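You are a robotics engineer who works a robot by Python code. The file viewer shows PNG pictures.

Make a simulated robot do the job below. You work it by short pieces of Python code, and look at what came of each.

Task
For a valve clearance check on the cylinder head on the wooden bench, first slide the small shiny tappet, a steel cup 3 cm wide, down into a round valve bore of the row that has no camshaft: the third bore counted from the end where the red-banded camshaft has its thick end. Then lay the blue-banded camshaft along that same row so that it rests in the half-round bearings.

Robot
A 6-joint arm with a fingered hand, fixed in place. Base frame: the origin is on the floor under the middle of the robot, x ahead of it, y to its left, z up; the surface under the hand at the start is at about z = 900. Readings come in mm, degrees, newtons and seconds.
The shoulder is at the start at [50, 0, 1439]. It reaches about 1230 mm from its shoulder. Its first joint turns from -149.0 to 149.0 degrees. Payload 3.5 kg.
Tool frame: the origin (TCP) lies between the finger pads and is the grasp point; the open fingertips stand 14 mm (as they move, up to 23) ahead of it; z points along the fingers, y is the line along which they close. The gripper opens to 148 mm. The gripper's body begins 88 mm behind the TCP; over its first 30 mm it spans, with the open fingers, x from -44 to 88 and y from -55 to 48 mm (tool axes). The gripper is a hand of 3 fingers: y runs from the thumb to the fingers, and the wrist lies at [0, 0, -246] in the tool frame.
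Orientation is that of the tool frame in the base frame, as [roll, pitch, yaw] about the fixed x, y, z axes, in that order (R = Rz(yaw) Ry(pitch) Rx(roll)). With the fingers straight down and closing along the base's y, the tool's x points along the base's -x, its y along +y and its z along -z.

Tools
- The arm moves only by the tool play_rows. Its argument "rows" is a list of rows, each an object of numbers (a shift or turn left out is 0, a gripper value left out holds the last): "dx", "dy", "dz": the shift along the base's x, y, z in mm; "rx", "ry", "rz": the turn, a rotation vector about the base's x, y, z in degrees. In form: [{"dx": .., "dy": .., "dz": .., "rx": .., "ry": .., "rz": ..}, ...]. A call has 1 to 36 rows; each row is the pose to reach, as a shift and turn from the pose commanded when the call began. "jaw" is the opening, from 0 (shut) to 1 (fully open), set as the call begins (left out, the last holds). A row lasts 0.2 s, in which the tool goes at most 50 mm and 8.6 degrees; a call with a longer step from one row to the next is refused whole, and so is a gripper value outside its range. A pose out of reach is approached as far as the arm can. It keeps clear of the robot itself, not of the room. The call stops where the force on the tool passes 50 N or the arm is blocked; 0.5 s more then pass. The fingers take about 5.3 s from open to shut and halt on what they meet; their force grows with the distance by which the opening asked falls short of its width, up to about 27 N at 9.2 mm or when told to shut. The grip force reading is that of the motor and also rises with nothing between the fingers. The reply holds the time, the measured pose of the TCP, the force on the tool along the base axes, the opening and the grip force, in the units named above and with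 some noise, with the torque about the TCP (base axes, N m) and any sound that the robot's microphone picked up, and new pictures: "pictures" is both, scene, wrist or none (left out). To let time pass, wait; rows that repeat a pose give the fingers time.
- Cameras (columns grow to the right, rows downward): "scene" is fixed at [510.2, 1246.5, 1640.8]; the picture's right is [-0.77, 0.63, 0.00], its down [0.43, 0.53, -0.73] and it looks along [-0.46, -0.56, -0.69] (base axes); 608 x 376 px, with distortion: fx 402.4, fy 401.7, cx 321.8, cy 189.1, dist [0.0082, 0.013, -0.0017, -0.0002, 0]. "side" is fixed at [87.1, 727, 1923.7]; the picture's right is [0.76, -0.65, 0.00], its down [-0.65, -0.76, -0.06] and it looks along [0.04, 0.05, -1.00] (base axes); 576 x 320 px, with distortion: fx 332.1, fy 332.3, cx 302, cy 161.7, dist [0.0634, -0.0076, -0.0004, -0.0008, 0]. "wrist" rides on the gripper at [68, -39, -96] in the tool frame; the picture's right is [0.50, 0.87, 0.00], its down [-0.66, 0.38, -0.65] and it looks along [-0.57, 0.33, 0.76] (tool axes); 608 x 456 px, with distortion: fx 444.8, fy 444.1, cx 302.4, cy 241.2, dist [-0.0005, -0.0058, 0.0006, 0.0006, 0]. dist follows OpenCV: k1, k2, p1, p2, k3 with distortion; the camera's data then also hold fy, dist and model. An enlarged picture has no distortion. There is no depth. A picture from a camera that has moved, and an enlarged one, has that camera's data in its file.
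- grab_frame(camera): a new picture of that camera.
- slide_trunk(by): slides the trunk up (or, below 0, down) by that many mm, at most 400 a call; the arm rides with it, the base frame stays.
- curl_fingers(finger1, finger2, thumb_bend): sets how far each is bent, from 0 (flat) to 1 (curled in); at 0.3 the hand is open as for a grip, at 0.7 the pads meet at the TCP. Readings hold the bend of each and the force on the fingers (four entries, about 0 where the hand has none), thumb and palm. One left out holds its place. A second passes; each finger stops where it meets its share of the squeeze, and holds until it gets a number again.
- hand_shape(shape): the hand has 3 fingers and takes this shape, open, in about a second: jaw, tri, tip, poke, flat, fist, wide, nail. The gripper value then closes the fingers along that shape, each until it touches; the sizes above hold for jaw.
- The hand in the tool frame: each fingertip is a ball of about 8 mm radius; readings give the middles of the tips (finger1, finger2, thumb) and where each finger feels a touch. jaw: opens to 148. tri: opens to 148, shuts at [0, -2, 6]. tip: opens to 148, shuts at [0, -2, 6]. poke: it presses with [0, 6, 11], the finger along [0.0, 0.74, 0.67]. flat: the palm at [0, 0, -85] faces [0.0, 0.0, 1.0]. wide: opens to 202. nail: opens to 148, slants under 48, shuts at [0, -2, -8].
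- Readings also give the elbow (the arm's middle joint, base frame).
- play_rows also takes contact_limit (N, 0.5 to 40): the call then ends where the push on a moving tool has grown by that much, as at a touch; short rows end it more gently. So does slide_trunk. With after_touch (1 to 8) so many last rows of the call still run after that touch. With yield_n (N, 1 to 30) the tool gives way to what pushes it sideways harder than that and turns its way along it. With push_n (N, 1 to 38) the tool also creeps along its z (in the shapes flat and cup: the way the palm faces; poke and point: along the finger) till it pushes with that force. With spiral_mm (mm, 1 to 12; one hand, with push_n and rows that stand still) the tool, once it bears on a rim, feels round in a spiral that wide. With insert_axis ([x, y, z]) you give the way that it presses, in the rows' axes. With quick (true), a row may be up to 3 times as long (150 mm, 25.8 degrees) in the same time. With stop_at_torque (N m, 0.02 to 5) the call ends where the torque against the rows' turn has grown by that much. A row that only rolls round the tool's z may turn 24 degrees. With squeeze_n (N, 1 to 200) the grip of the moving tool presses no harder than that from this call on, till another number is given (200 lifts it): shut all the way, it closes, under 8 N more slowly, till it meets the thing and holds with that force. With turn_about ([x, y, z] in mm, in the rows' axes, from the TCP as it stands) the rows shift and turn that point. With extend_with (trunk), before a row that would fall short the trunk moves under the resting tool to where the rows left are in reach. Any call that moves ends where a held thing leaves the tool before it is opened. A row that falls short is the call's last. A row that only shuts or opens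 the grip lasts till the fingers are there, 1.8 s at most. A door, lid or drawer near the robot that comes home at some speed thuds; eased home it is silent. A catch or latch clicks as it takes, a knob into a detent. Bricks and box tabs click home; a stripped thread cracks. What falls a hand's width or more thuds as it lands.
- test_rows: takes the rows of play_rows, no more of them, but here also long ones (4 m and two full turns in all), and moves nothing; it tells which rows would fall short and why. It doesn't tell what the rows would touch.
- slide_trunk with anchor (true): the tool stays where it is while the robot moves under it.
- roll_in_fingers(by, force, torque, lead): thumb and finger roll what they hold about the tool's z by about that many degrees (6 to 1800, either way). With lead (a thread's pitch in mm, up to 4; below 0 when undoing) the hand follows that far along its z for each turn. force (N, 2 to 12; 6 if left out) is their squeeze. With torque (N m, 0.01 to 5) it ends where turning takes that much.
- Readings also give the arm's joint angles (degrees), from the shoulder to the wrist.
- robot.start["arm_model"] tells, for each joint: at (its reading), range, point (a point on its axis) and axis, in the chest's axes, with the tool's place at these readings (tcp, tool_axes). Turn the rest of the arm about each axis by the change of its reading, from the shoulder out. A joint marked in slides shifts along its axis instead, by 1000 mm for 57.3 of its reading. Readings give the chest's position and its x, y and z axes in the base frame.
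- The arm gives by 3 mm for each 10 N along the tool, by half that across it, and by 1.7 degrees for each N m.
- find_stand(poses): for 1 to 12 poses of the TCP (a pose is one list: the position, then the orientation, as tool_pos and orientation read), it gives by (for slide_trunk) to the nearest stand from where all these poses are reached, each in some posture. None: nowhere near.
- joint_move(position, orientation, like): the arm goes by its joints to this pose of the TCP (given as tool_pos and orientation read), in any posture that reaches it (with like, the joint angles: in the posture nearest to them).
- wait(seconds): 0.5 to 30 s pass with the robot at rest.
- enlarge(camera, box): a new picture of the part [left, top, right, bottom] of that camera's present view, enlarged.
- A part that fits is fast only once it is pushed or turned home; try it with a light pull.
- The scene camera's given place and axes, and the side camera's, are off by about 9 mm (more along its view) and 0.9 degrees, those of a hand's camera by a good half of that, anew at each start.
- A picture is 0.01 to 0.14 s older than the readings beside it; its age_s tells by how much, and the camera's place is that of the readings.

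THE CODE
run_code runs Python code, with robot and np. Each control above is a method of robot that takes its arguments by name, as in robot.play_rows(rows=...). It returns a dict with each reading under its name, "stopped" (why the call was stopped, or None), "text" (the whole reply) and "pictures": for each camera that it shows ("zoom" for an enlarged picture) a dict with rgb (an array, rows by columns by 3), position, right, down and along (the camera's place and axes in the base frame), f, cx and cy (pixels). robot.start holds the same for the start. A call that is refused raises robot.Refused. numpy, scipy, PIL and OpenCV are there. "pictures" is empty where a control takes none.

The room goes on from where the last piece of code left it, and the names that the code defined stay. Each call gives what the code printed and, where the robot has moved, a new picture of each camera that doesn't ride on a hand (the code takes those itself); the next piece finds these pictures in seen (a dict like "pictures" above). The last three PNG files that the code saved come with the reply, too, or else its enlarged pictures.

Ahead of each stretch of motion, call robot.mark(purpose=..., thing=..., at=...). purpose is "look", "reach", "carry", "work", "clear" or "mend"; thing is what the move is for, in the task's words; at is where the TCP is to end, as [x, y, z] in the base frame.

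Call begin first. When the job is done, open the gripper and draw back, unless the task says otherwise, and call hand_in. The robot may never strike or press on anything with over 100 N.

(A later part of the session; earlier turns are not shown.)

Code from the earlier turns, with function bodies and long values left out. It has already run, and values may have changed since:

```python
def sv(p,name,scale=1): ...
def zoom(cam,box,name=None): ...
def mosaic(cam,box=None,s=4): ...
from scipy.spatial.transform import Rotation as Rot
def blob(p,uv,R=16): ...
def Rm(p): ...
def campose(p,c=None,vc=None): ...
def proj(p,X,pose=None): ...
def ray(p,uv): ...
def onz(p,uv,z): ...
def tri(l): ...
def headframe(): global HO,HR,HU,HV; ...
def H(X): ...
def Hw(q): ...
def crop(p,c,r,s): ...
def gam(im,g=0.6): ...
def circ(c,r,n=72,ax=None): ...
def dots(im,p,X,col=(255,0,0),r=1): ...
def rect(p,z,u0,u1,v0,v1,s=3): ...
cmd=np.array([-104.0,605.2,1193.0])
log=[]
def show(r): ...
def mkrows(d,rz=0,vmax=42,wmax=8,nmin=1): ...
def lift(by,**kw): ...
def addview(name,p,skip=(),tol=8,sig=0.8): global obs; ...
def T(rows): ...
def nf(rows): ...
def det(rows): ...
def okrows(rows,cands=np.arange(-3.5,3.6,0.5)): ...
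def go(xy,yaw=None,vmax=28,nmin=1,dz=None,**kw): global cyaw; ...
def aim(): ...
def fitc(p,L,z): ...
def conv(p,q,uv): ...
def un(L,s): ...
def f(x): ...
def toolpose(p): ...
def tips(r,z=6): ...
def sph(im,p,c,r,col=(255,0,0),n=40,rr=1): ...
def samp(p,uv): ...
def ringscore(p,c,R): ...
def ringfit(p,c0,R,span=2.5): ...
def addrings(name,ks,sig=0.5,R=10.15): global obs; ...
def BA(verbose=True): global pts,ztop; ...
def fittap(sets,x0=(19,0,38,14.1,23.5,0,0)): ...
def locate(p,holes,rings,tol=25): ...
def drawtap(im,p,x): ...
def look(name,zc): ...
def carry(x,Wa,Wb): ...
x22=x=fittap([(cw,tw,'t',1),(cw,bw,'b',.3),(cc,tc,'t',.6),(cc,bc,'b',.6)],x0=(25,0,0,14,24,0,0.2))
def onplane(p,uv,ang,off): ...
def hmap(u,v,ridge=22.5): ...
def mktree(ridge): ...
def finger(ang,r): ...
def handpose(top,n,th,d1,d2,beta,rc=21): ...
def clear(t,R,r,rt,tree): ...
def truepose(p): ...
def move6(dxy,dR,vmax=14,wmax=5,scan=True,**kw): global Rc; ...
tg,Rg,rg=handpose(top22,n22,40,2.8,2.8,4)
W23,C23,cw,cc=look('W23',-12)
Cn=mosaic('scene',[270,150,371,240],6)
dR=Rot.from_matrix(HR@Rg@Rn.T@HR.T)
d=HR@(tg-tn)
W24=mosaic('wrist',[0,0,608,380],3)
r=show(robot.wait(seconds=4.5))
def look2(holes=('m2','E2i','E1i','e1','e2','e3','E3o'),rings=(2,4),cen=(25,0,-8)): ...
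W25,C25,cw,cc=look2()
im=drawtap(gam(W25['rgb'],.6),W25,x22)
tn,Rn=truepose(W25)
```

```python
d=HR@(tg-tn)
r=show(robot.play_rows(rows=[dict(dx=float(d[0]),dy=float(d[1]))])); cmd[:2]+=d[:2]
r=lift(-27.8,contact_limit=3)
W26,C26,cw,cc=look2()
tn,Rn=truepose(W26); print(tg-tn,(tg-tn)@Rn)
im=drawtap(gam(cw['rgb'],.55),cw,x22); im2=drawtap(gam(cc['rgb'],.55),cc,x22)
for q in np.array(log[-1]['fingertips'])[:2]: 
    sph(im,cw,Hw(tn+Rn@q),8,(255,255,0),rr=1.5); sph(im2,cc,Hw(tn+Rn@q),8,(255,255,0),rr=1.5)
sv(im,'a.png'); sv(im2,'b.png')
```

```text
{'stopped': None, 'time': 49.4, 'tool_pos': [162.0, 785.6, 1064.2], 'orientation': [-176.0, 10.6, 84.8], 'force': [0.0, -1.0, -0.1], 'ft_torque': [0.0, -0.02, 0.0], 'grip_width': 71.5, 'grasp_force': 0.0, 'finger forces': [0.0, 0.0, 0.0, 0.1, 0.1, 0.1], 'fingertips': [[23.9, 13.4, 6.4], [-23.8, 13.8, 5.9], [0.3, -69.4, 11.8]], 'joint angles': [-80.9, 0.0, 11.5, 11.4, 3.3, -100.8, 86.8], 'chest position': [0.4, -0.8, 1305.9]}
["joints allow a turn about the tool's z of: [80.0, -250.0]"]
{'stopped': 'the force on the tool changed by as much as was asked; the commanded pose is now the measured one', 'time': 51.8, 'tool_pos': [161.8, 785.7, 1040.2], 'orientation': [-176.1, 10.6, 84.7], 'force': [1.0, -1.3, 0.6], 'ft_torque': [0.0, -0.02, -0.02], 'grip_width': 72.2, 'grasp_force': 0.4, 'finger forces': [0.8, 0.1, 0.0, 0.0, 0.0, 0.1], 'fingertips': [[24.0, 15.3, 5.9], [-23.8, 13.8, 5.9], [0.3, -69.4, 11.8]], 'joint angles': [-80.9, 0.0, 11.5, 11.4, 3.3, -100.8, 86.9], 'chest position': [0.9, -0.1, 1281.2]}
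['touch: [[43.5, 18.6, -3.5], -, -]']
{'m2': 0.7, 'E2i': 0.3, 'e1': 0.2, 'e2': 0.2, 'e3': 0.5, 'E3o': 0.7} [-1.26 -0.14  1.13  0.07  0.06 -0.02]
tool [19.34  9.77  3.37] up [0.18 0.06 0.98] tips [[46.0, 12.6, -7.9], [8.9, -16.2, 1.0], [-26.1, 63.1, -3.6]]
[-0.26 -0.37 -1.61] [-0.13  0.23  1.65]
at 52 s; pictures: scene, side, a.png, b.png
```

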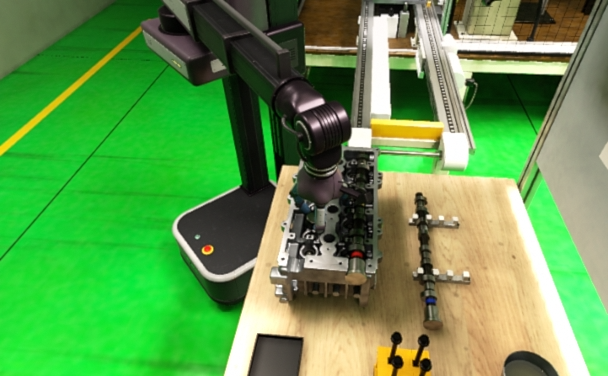

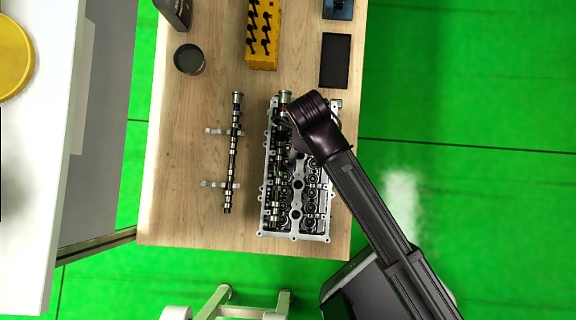

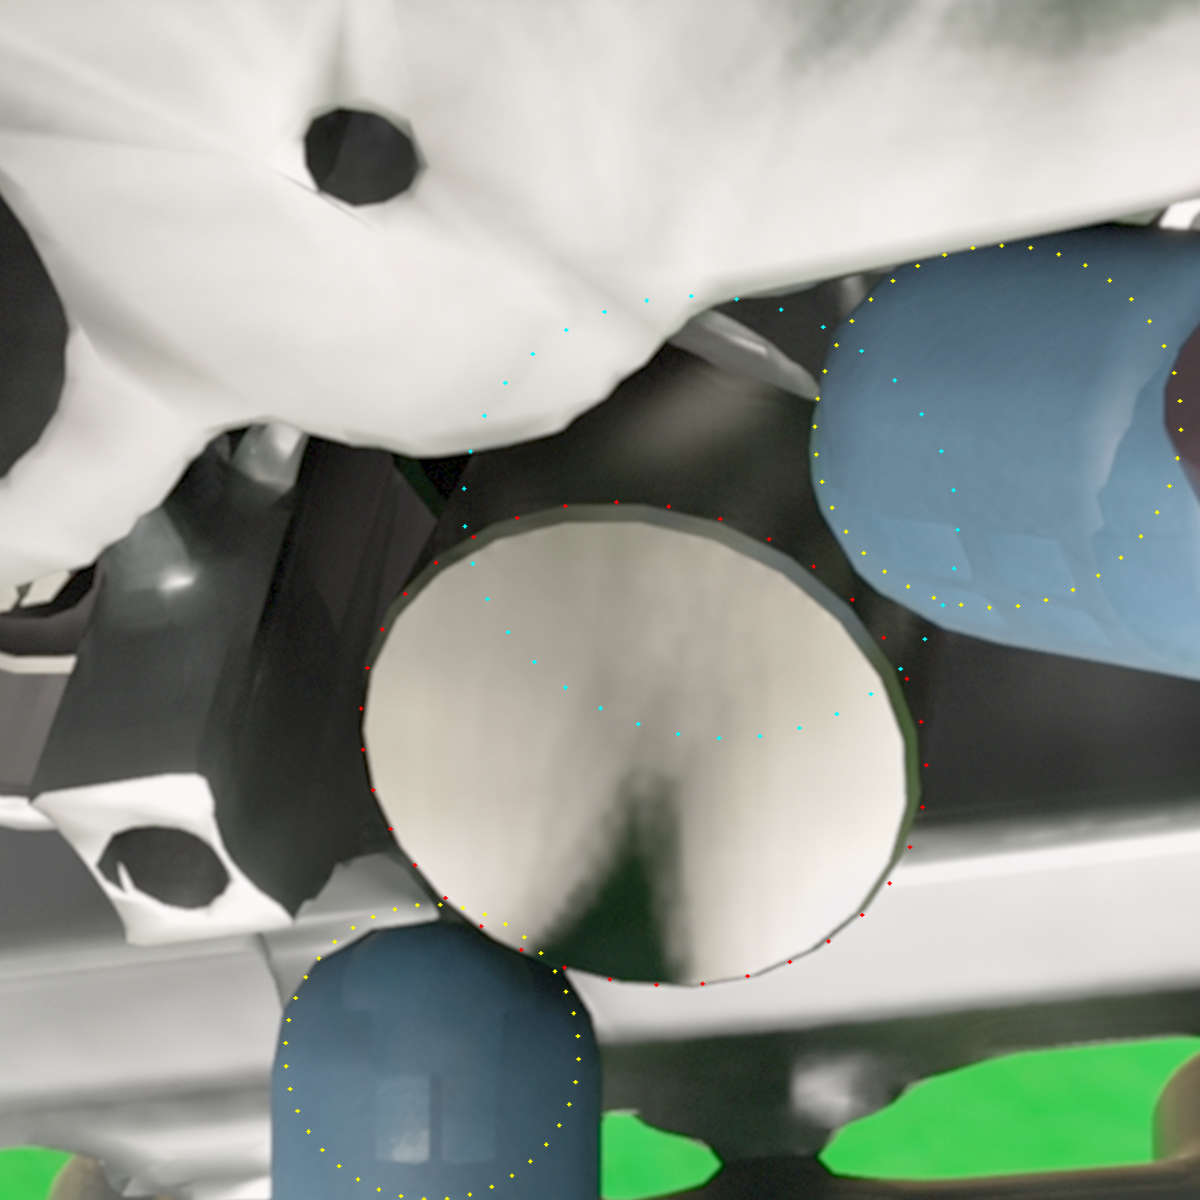

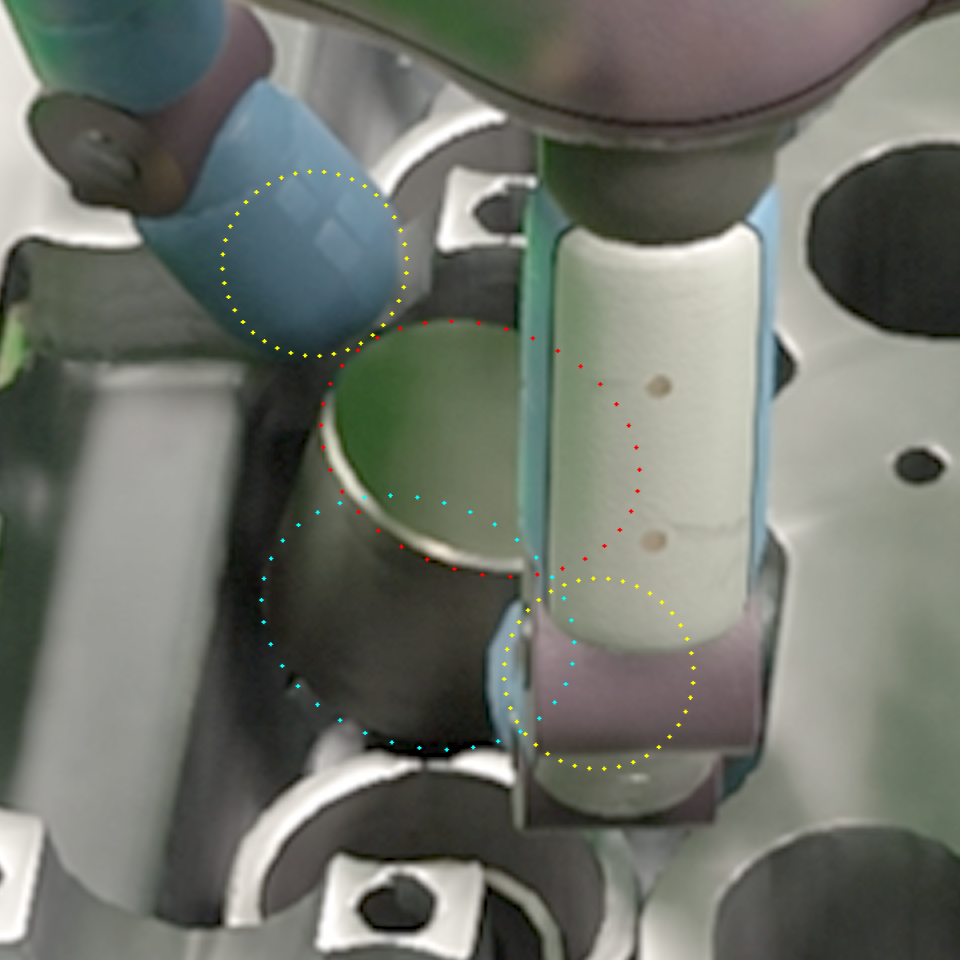

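```python
print(tn+Rn@np.array([43.5,18.6,-3.5]))
Rc=Rot.from_euler('xyz',r['orientation'],degrees=True); cmd[:2]=r['tool_pos'][:2]
try:
    r=show(robot.curl_fingers(finger1=0.68,finger2=0.68,squeeze_n=5))
except Exception as e:
    print('refused',e)
    r=show(robot.play_rows(rows=[{}],squeeze_n=5))
    r=show(robot.curl_fingers(finger1=0.68,finger2=0.68))
print(r['bend'])
W27,C27,cw,cc=look2()
sv(drawtap(gam(cw['rgb'],.55),cw,x22),'a.png'); sv(drawtap(gam(cc['rgb'],.55),cc,x22),'b.png')
```

```text
[64.58 22.82 -2.45]
refused name at least one of finger1, finger2, thumb_bend, and nothing else
{'stopped': None, 'time': 52.7, 'tool_pos': [162.1, 785.4, 1040.4], 'orientation': [-176.1, 10.4, 84.6], 'force': [1.1, -0.8, 1.8], 'ft_torque': [0.05, -0.03, -0.1], 'grip_width': 77.7, 'grasp_force': 1.2, 'finger forces': [2.5, 0.1, 0.0, 0.0, 0.1, 0.0], 'fingertips': [[25.2, 13.3, 6.1], [-23.8, 13.8, 5.9], [0.1, -75.1, 9.8]], 'joint angles': [-80.9, 0.0, 11.5, 11.4, 3.3, -100.8, 86.9], 'chest position': [0.9, -0.3, 1281.3]}
['mean force: [1.15, -1.42, 0.72]', 'touch: [[43.5, 18.0, -4.1], -, -]', "joints allow a turn about the tool's z of: [80.0, -260.0]"]
{'stopped': None, 'time': 54.2, 'tool_pos': [162.0, 785.7, 1040.4], 'orientation': [-176.1, 10.6, 84.7], 'force': [1.3, 0.3, 1.8], 'ft_torque': [0.02, -0.01, -0.02], 'grip_width': 85.1, 'grasp_force': 1.7, 'finger forces': [1.9, 0.8, 0.0, 0.0, 0.3, 0.0], 'fingertips': [[21.6, 13.2, 6.5], [-19.6, 10.5, 8.6], [0.0, -85.5, 4.7]], 'joint angles': [-80.9, 0.0, 11.5, 11.4, 3.3, -100.8, 86.9], 'chest position': [0.9, -0.1, 1281.3]}
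['mean force: [1.19, -0.46, 1.01]', 'touch: [[40.6, 15.6, -3.7], [-13.1, 10.3, 7.6], -]']
[0.6, 0.61, 0.33]
{'m2': 0.7, 'E2i': 0.4, 'e1': 0.2, 'e2': 0.1, 'e3': 0.5, 'E3o': 0.6} [-1.48  0.06  0.76  0.04  0.06 -0.04]
tool [19.31  9.79  4.  ] up [0.19 0.07 0.98] tips [[42.7, 12.7, -7.3], [9.5, -11.2, -1.5], [-35.2, 75.8, 5.1]]
at 54 s; pictures: scene, side, a.png, b.png
```

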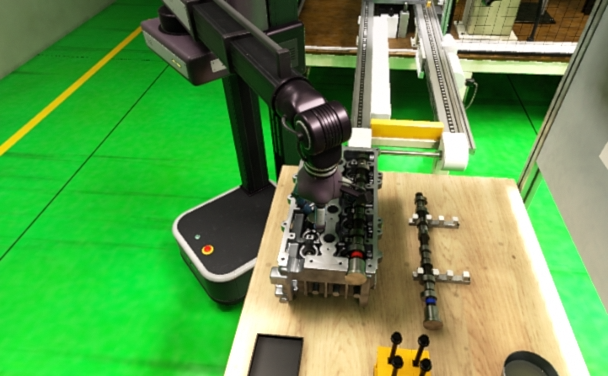

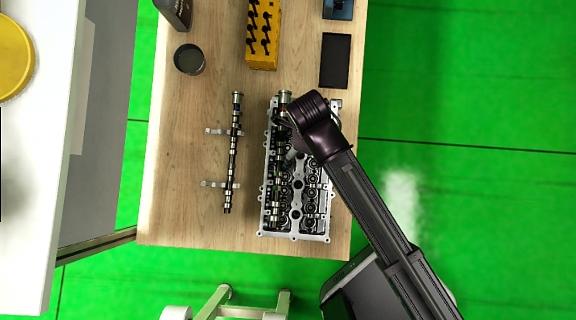

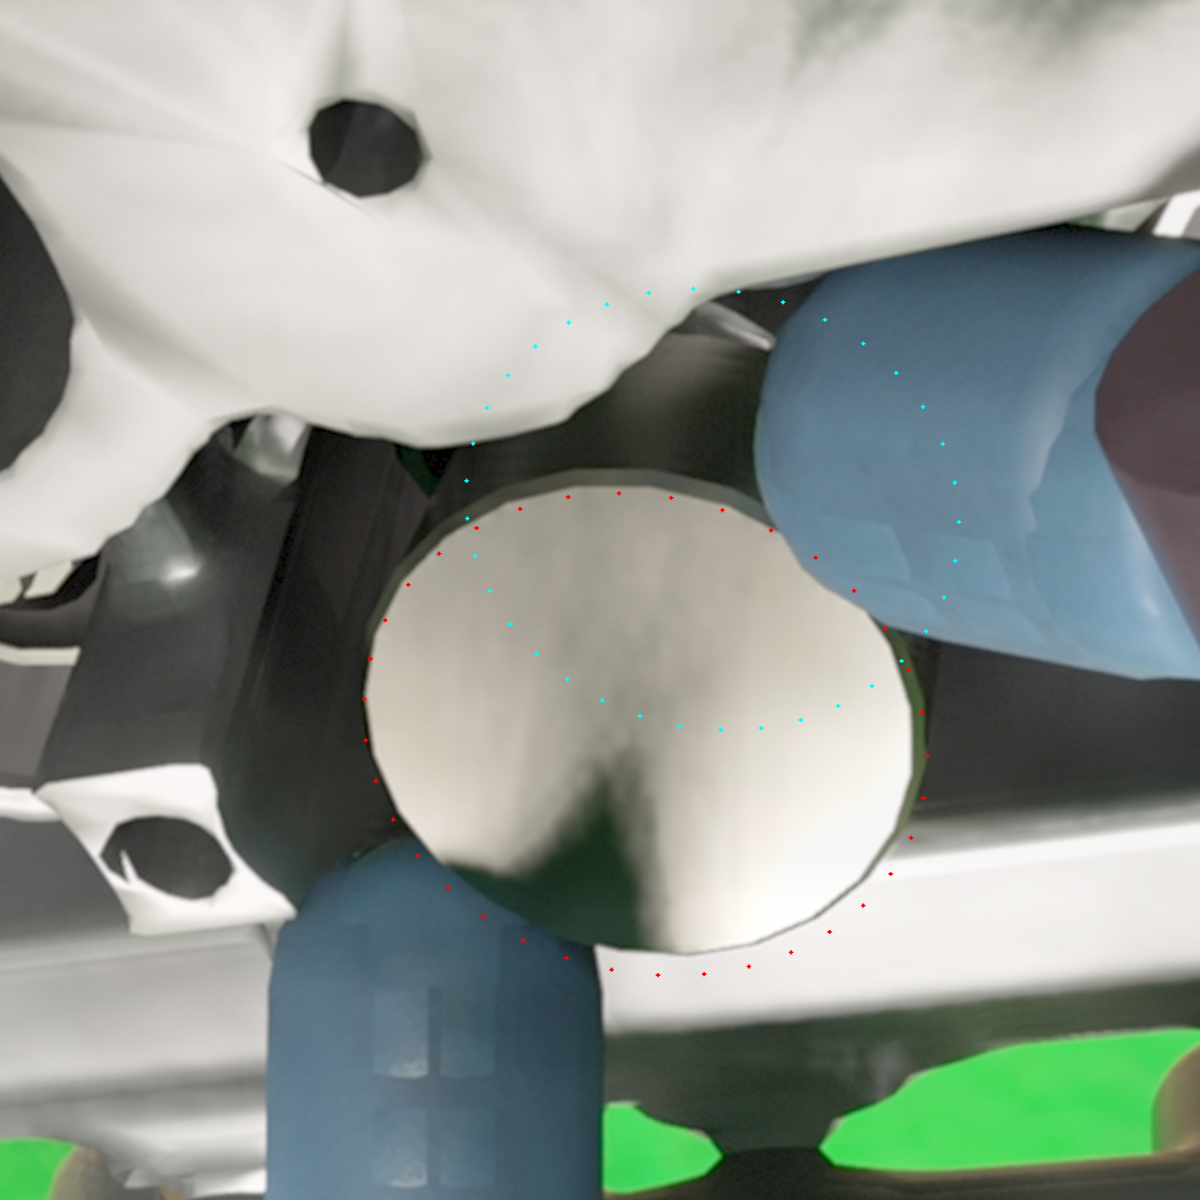

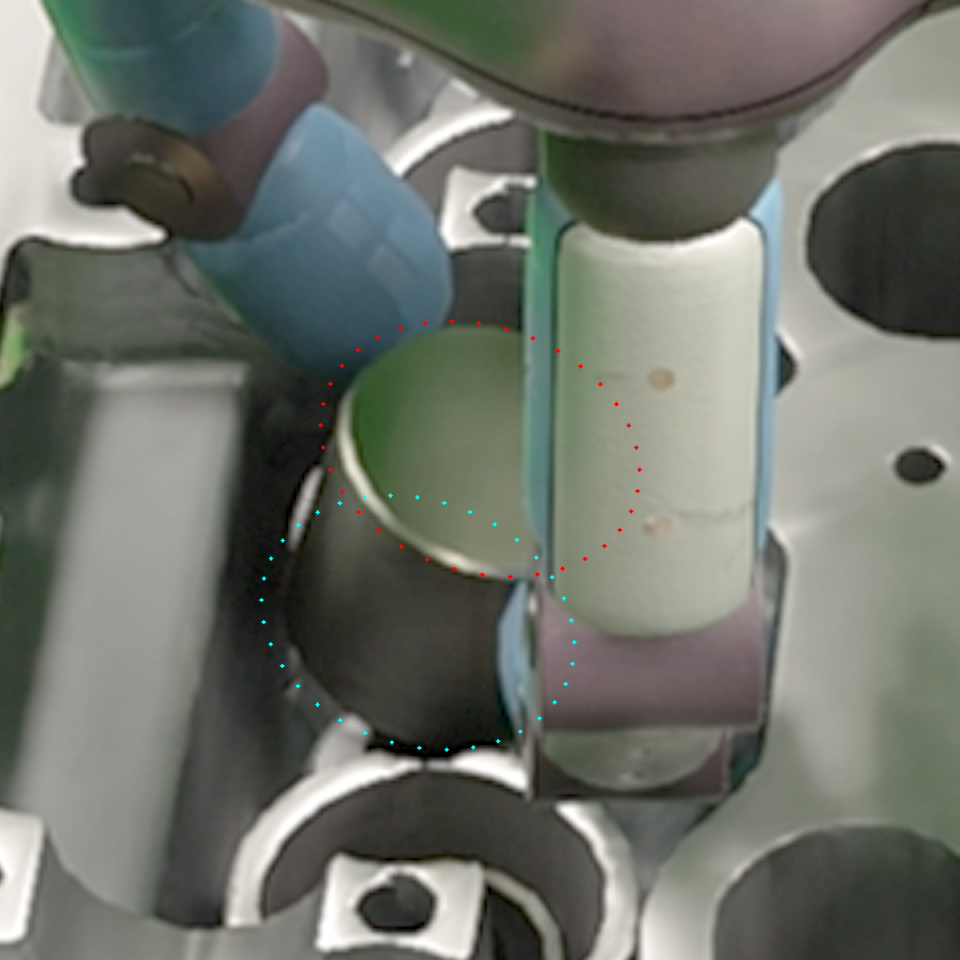

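```python
r=show(robot.curl_fingers(thumb_bend=0.365)); print(r['bend'])
W28,C28,cw,cc=look2()
sv(drawtap(gam(cw['rgb'],.5),cw,x22),'a.png'); sv(drawtap(gam(cc['rgb'],.45),cc,x22),'b.png')
Cn=mosaic('scene',[290,150,391,280],6); sv(gam(Cn['rgb'],.6),'c.png',1.3)
```

```text
{'stopped': None, 'time': 55.1, 'tool_pos': [162.0, 785.7, 1040.4], 'orientation': [-176.1, 10.6, 84.7], 'force': [1.6, -0.9, 1.7], 'ft_torque': [0.02, -0.03, -0.05], 'grip_width': 79.7, 'grasp_force': 2.0, 'finger forces': [2.1, 1.1, 0.0, 0.0, 0.1, 0.0], 'fingertips': [[21.6, 13.2, 6.5], [-19.6, 10.5, 8.6], [0.3, -79.6, 4.8]], 'joint angles': [-80.9, 0.0, 11.5, 11.4, 3.3, -100.8, 86.9], 'chest position': [0.9, -0.1, 1281.2]}
['mean force: [1.48, -0.26, 1.32]', 'touch: [[40.1, 16.7, -4.2], [-13.5, 9.6, 7.8], -]']
[0.6, 0.61, 0.35]
{'m2': 0.8, 'E2i': 0.3, 'e1': 0.2, 'e2': 0.1, 'e3': 0.5, 'E3o': 0.6} [-1.39  0.16  0.77  0.04  0.06 -0.04]
tool [19.39  9.68  4.04] up [0.19 0.07 0.98] tips [[42.8, 12.6, -7.2], [9.5, -11.3, -1.5], [-31.2, 71.3, 4.6]]
at 55 s; pictures: scene, side, a.png, b.png, c.png
```

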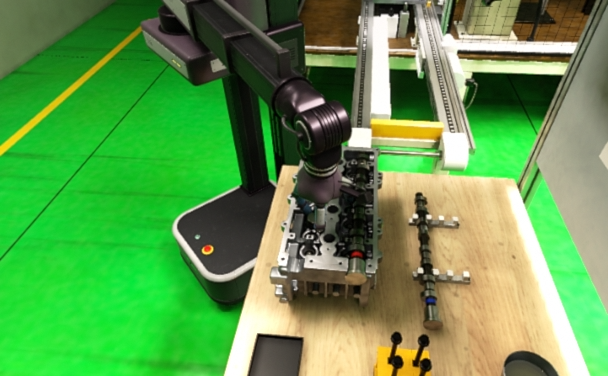

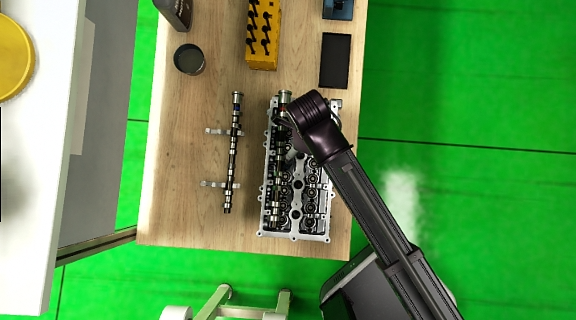

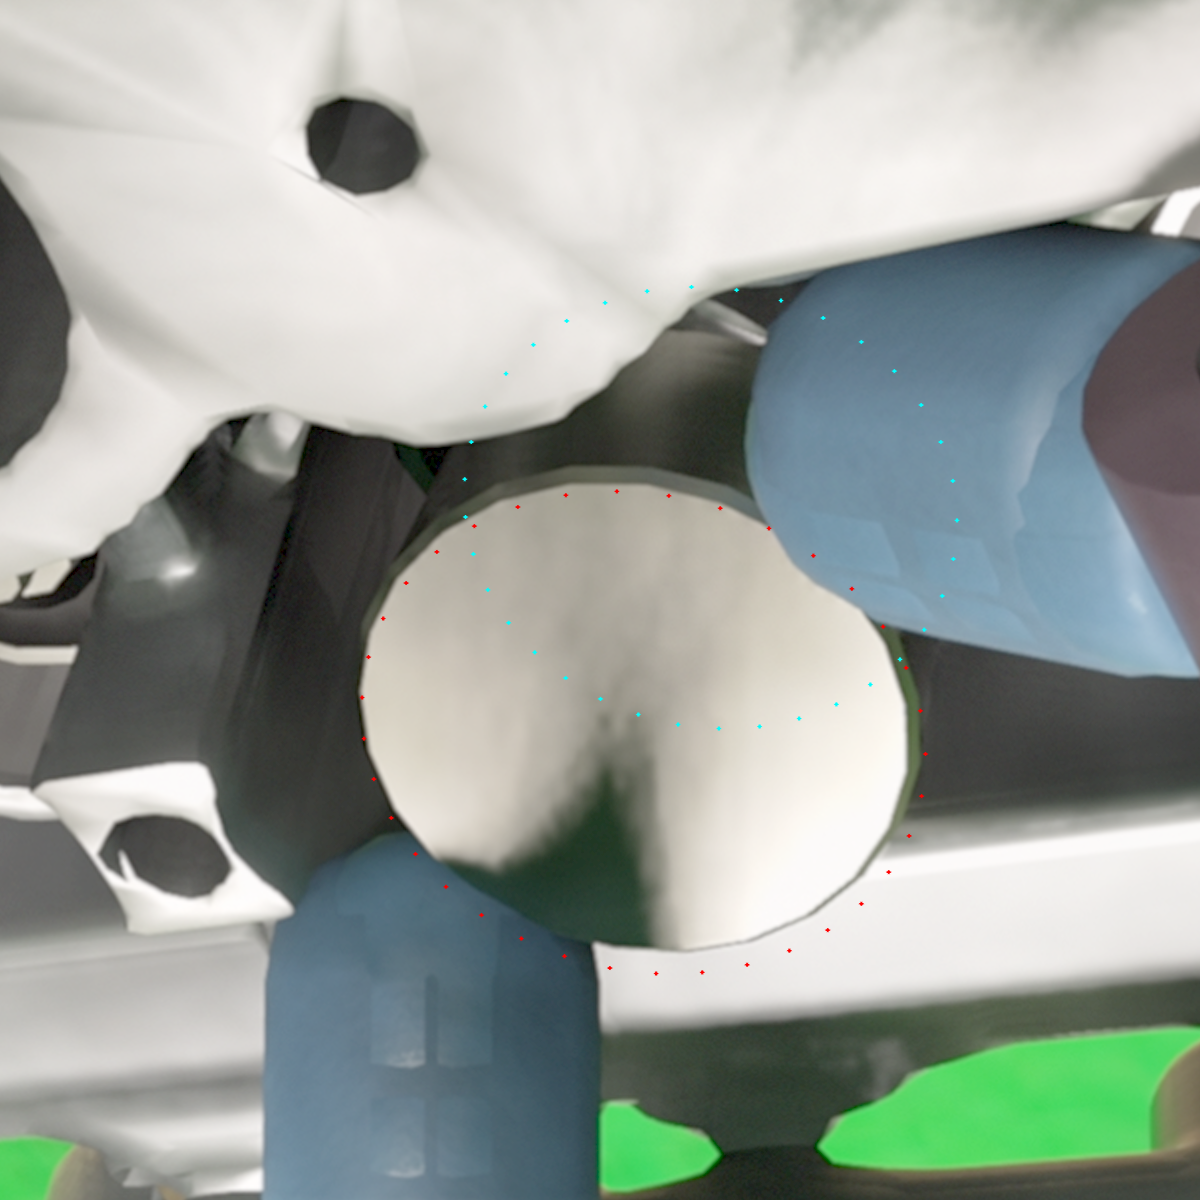

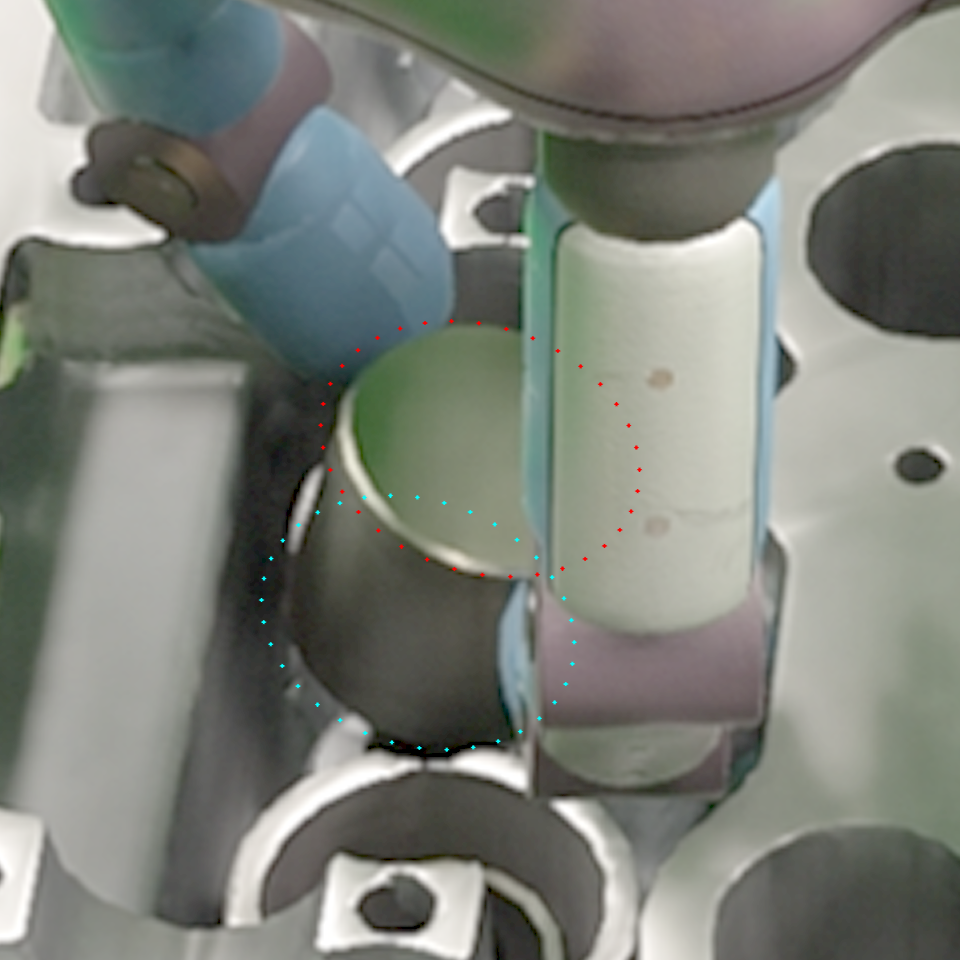

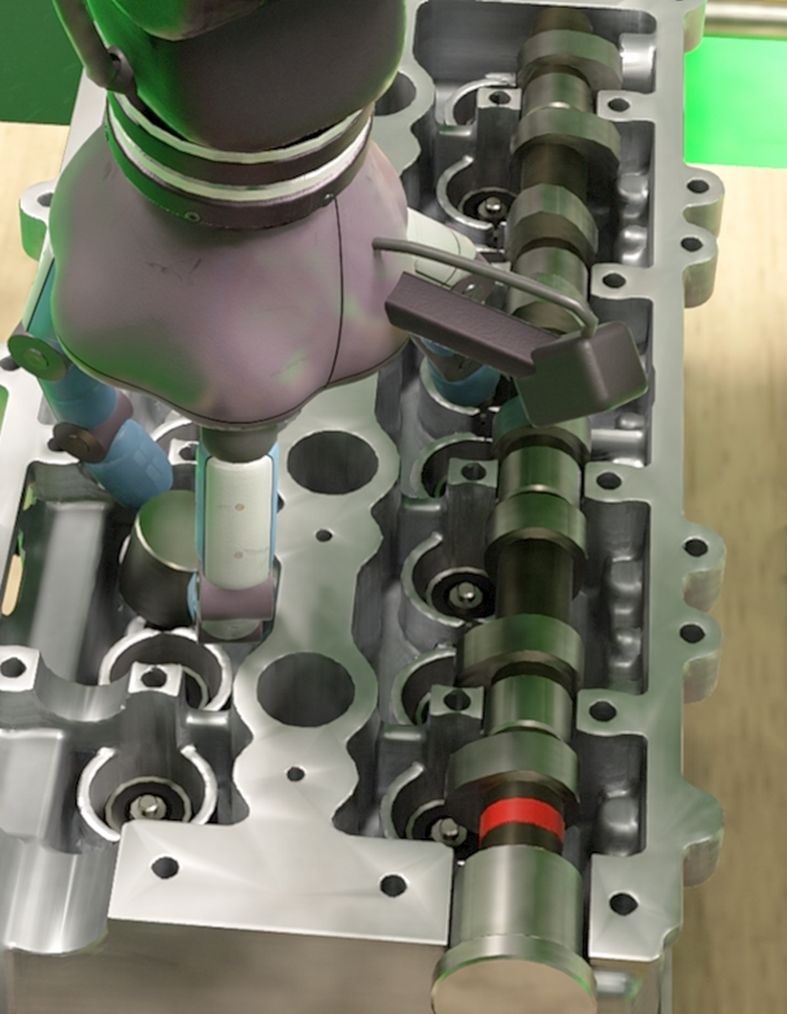

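```python
tw=[(570,466),(650,467),(720,484),(497,485),(437,524),(388,575),(363,632),(357,690),(370,758),(395,820),(922,740),(912,785),(893,832),(858,878),(808,916),(748,942),(685,952),(620,947),(915,675)]
tc=[(337,435),(348,385),(395,340),(465,325),(515,330),(352,485),(395,538),(450,569),(500,577)]
bc=[(290,620),(303,665),(345,712),(400,742),(460,751)]
x28=x=fittap([(cw,tw,'t',1),(cc,tc,'t',.6),(cc,bc,'b',.3)],x0=x22)
sv(drawtap(gam(cc['rgb'],.4),cc,x),'b.png')
n=np.array([x[5],x[6],1]);n/=np.linalg.norm(n)
tn,Rn=truepose(W28); print('top in tool',(x[:3]-tn)@Rn,'axis',n@Rn)
```

```text
top [25.92  1.79 -2.45] R,H [13.97 24.41] tilt deg [ 2.46 14.76] bottom [ 24.87  -4.5  -26.86] max 0.23
top in tool [ 1.19 10.66  5.66] axis [ 0.01 -0.23 -0.97]
at 55 s; pictures: b.png
```

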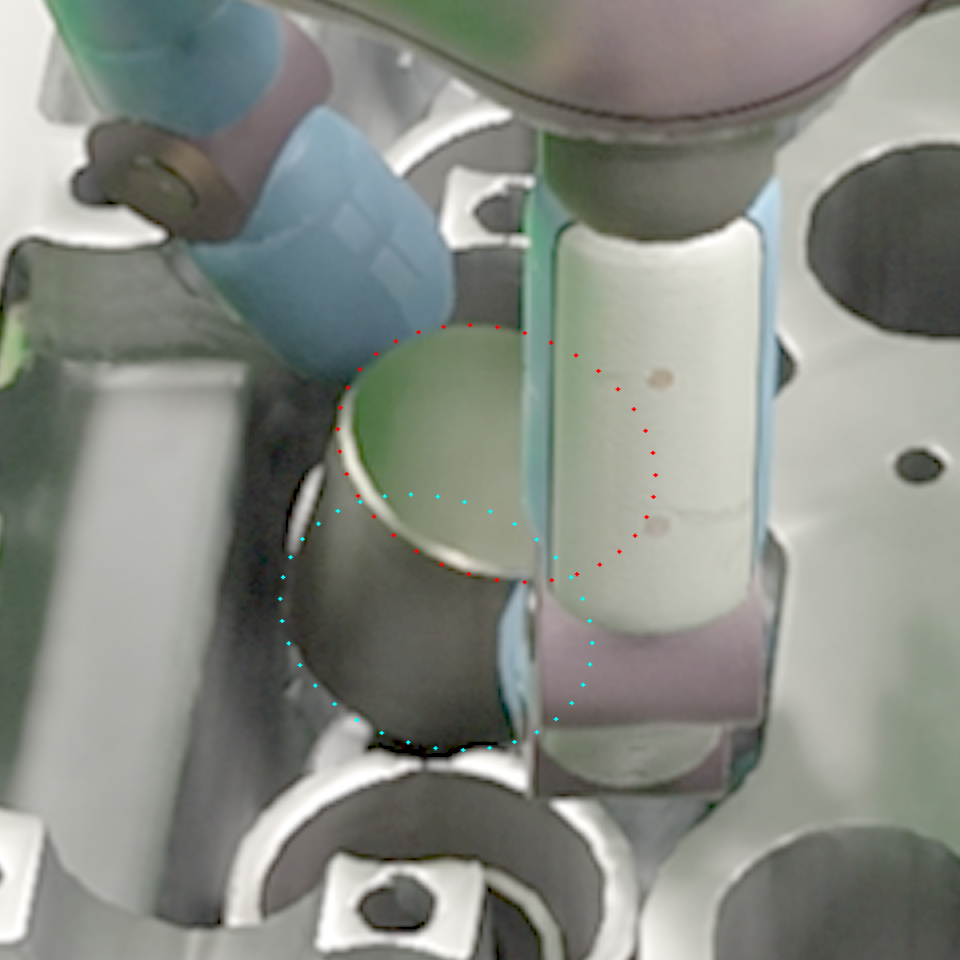

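```python
d=HR@np.array([0,-1.8,0])
r=show(robot.play_rows(rows=[dict(dx=float(d[0]),dy=float(d[1]))],squeeze_n=7)); cmd[:2]+=d[:2]
r=show(robot.curl_fingers(finger1=0.68,finger2=0.68)); print(r['bend'])
W29,C29,cw,cc=look2()
x=carry(x28,W28,W29); print(x)
sv(drawtap(gam(cw['rgb'],.5),cw,x),'a.png'); sv(drawtap(gam(cc['rgb'],.45),cc,x),'b.png')
```

```text
{'stopped': None, 'time': 55.4, 'tool_pos': [162.1, 785.7, 1040.4], 'orientation': [-176.1, 10.6, 84.7], 'force': [0.7, -0.1, 2.4], 'ft_torque': [0.02, -0.03, -0.03], 'grip_width': 78.8, 'grasp_force': 1.1, 'finger forces': [1.9, 1.1, 0.0, 0.0, 0.0, 0.0], 'fingertips': [[21.6, 13.2, 6.5], [-19.6, 10.5, 8.6], [0.3, -79.6, 4.8]], 'joint angles': [-80.9, 0.0, 11.5, 11.4, 3.3, -100.8, 86.9], 'chest position': [0.9, -0.1, 1281.2]}
['touch: [[40.6, 16.4, -4.1], [-12.4, 9.8, 8.1], -]', "joints allow a turn about the tool's z of: [80.0, -260.0]"]
{'stopped': None, 'time': 56.3, 'tool_pos': [163.1, 786.0, 1039.0], 'orientation': [-176.0, 10.5, 84.8], 'force': [0.5, -0.3, 0.9], 'ft_torque': [-0.01, -0.02, 0.02], 'grip_width': 75.9, 'grasp_force': 1.8, 'finger forces': [1.5, 1.4, 0.1, 0.1, 0.0, 0.0], 'fingertips': [[22.4, 12.3, 8.3], [-19.3, 9.5, 7.6], [-0.4, -76.1, 5.9]], 'joint angles': [-80.8, 0.0, 11.5, 11.4, 3.3, -100.8, 86.7], 'chest position': [0.8, 0.0, 1281.2]}
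['mean force: [0.39, -0.19, 1.04]', 'touch: [[14.4, 10.2, 8.7], [-12.7, 9.3, 9.2], -]']
[0.6, 0.62, 0.36]
{'m2': 3.0, 'E2i': 0.8, 'e1': 2.8, 'e2': 0.8, 'e3': 0.3, 'E3o': 0.6, 'ring2': 0.7} [-0.36  1.34 -0.41  0.08  0.01 -0.05]
tool [19.89  8.87  4.39] up [0.18 0.06 0.98] tips [[43.0, 12.9, -8.7], [9.9, -11.1, -0.2], [-29.4, 67.1, 3.8]]
[26.45  1.   -2.1  13.97 24.41  0.04  0.26]
at 56 s; pictures: scene, side, a.png, b.png
```

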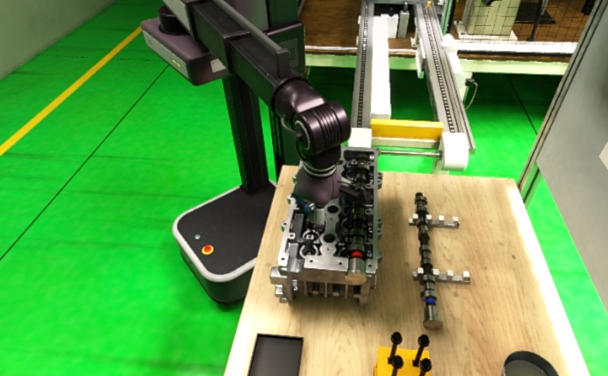

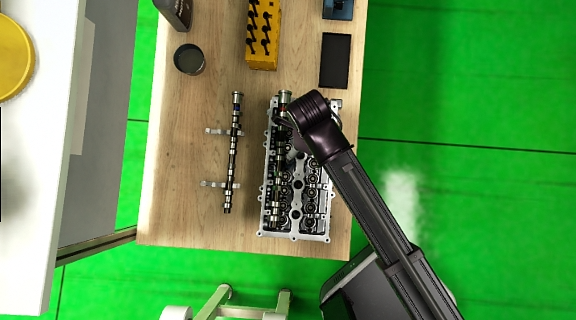

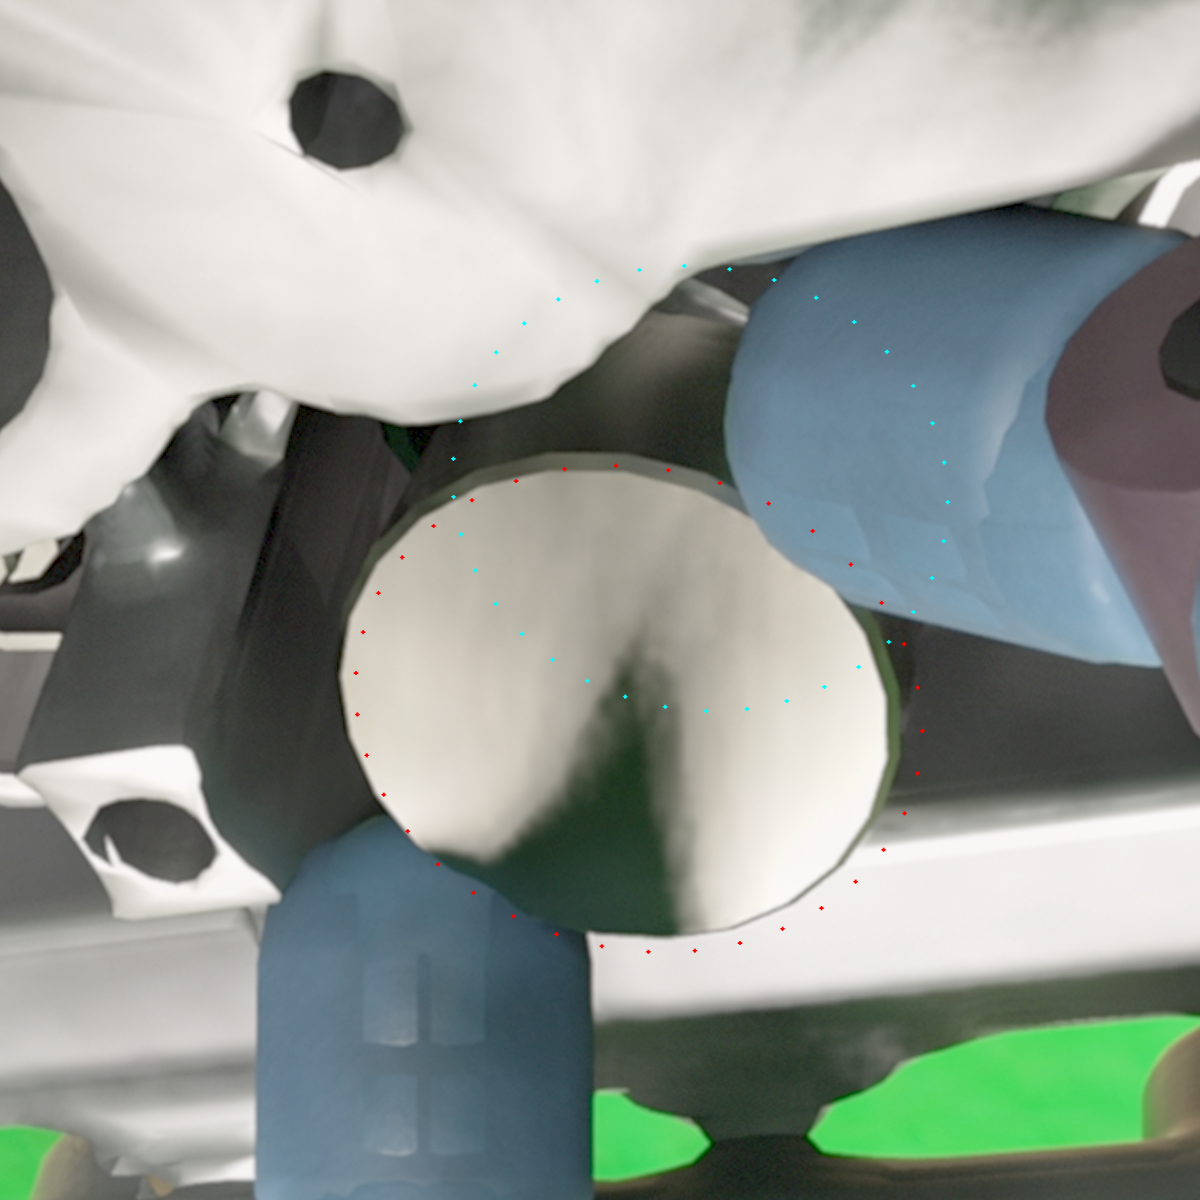

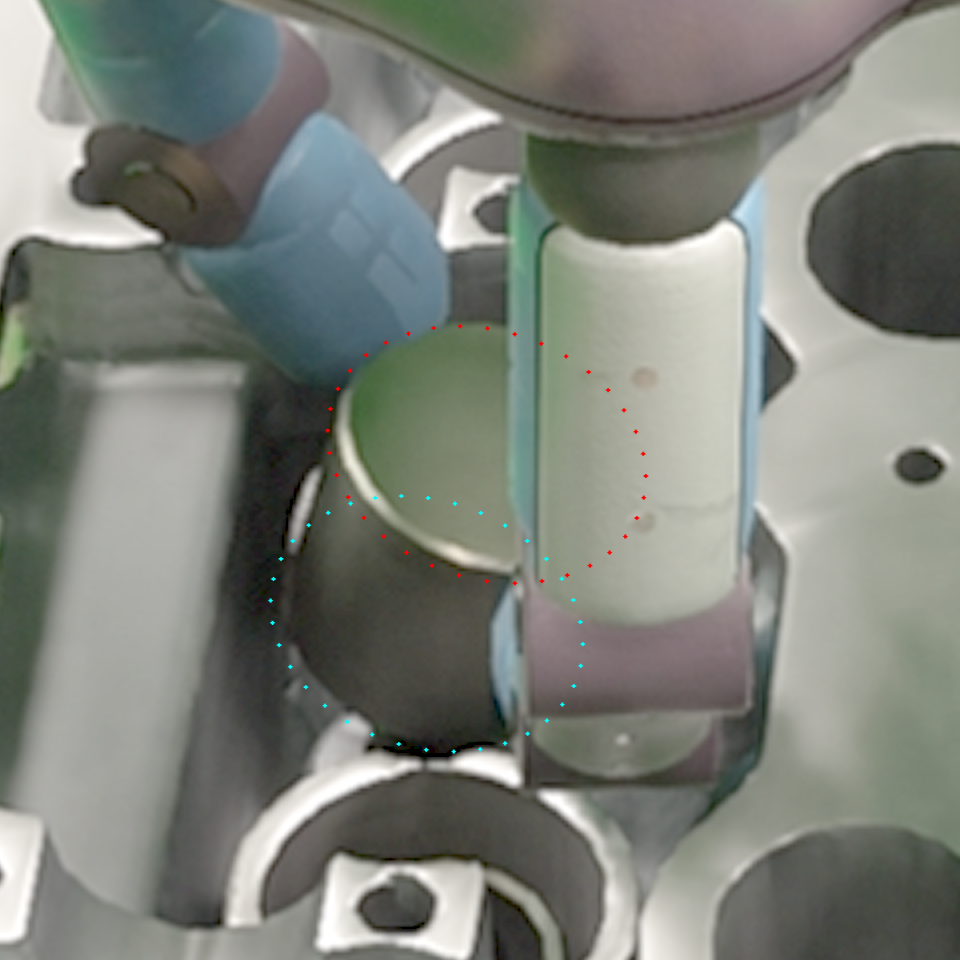

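```python
r=lift(9)
W30,C30,cw,cc=look2()
x=carry(x28+[-.4,0,0,0,0,0,0],W29,W30); print(x)
sv(drawtap(gam(cw['rgb'],.5),cw,x),'a.png'); sv(drawtap(gam(cc['rgb'],.45),cc,x),'b.png')
```

```text
{'stopped': None, 'time': 57.1, 'tool_pos': [162.4, 785.7, 1048.3], 'orientation': [-176.0, 10.5, 84.8], 'force': [0.3, 0.2, 0.6], 'ft_torque': [0.01, 0.0, 0.01], 'grip_width': 75.9, 'grasp_force': 1.3, 'finger forces': [1.3, 1.2, 0.0, 0.2, 0.0, 0.1], 'fingertips': [[22.4, 12.3, 8.3], [-19.0, 9.8, 8.1], [-0.4, -76.1, 5.9]], 'joint angles': [-80.8, 0.0, 11.5, 11.4, 3.3, -100.9, 86.7], 'chest position': [-0.1, -0.3, 1289.3]}
['touch: [[15.8, 9.4, 7.4], [-13.4, 8.4, 8.8], -]']
{'m2': 1.7, 'E2i': 0.5, 'e1': 2.2, 'e2': 0.7, 'e3': 0.2, 'E3o': 0.7, 'ring2': 0.5} [-0.91  0.88  0.18  0.07 -0.01  0.03]
tool [19.95  8.82 12.91] up [0.19 0.06 0.98] tips [[43.0, 12.9, -0.2], [10.3, -11.2, 7.8], [-29.3, 67.1, 12.5]]
[25.56  1.75  6.05 13.97 24.41  0.04  0.26]
at 57 s; pictures: scene, side, a.png, b.png
```

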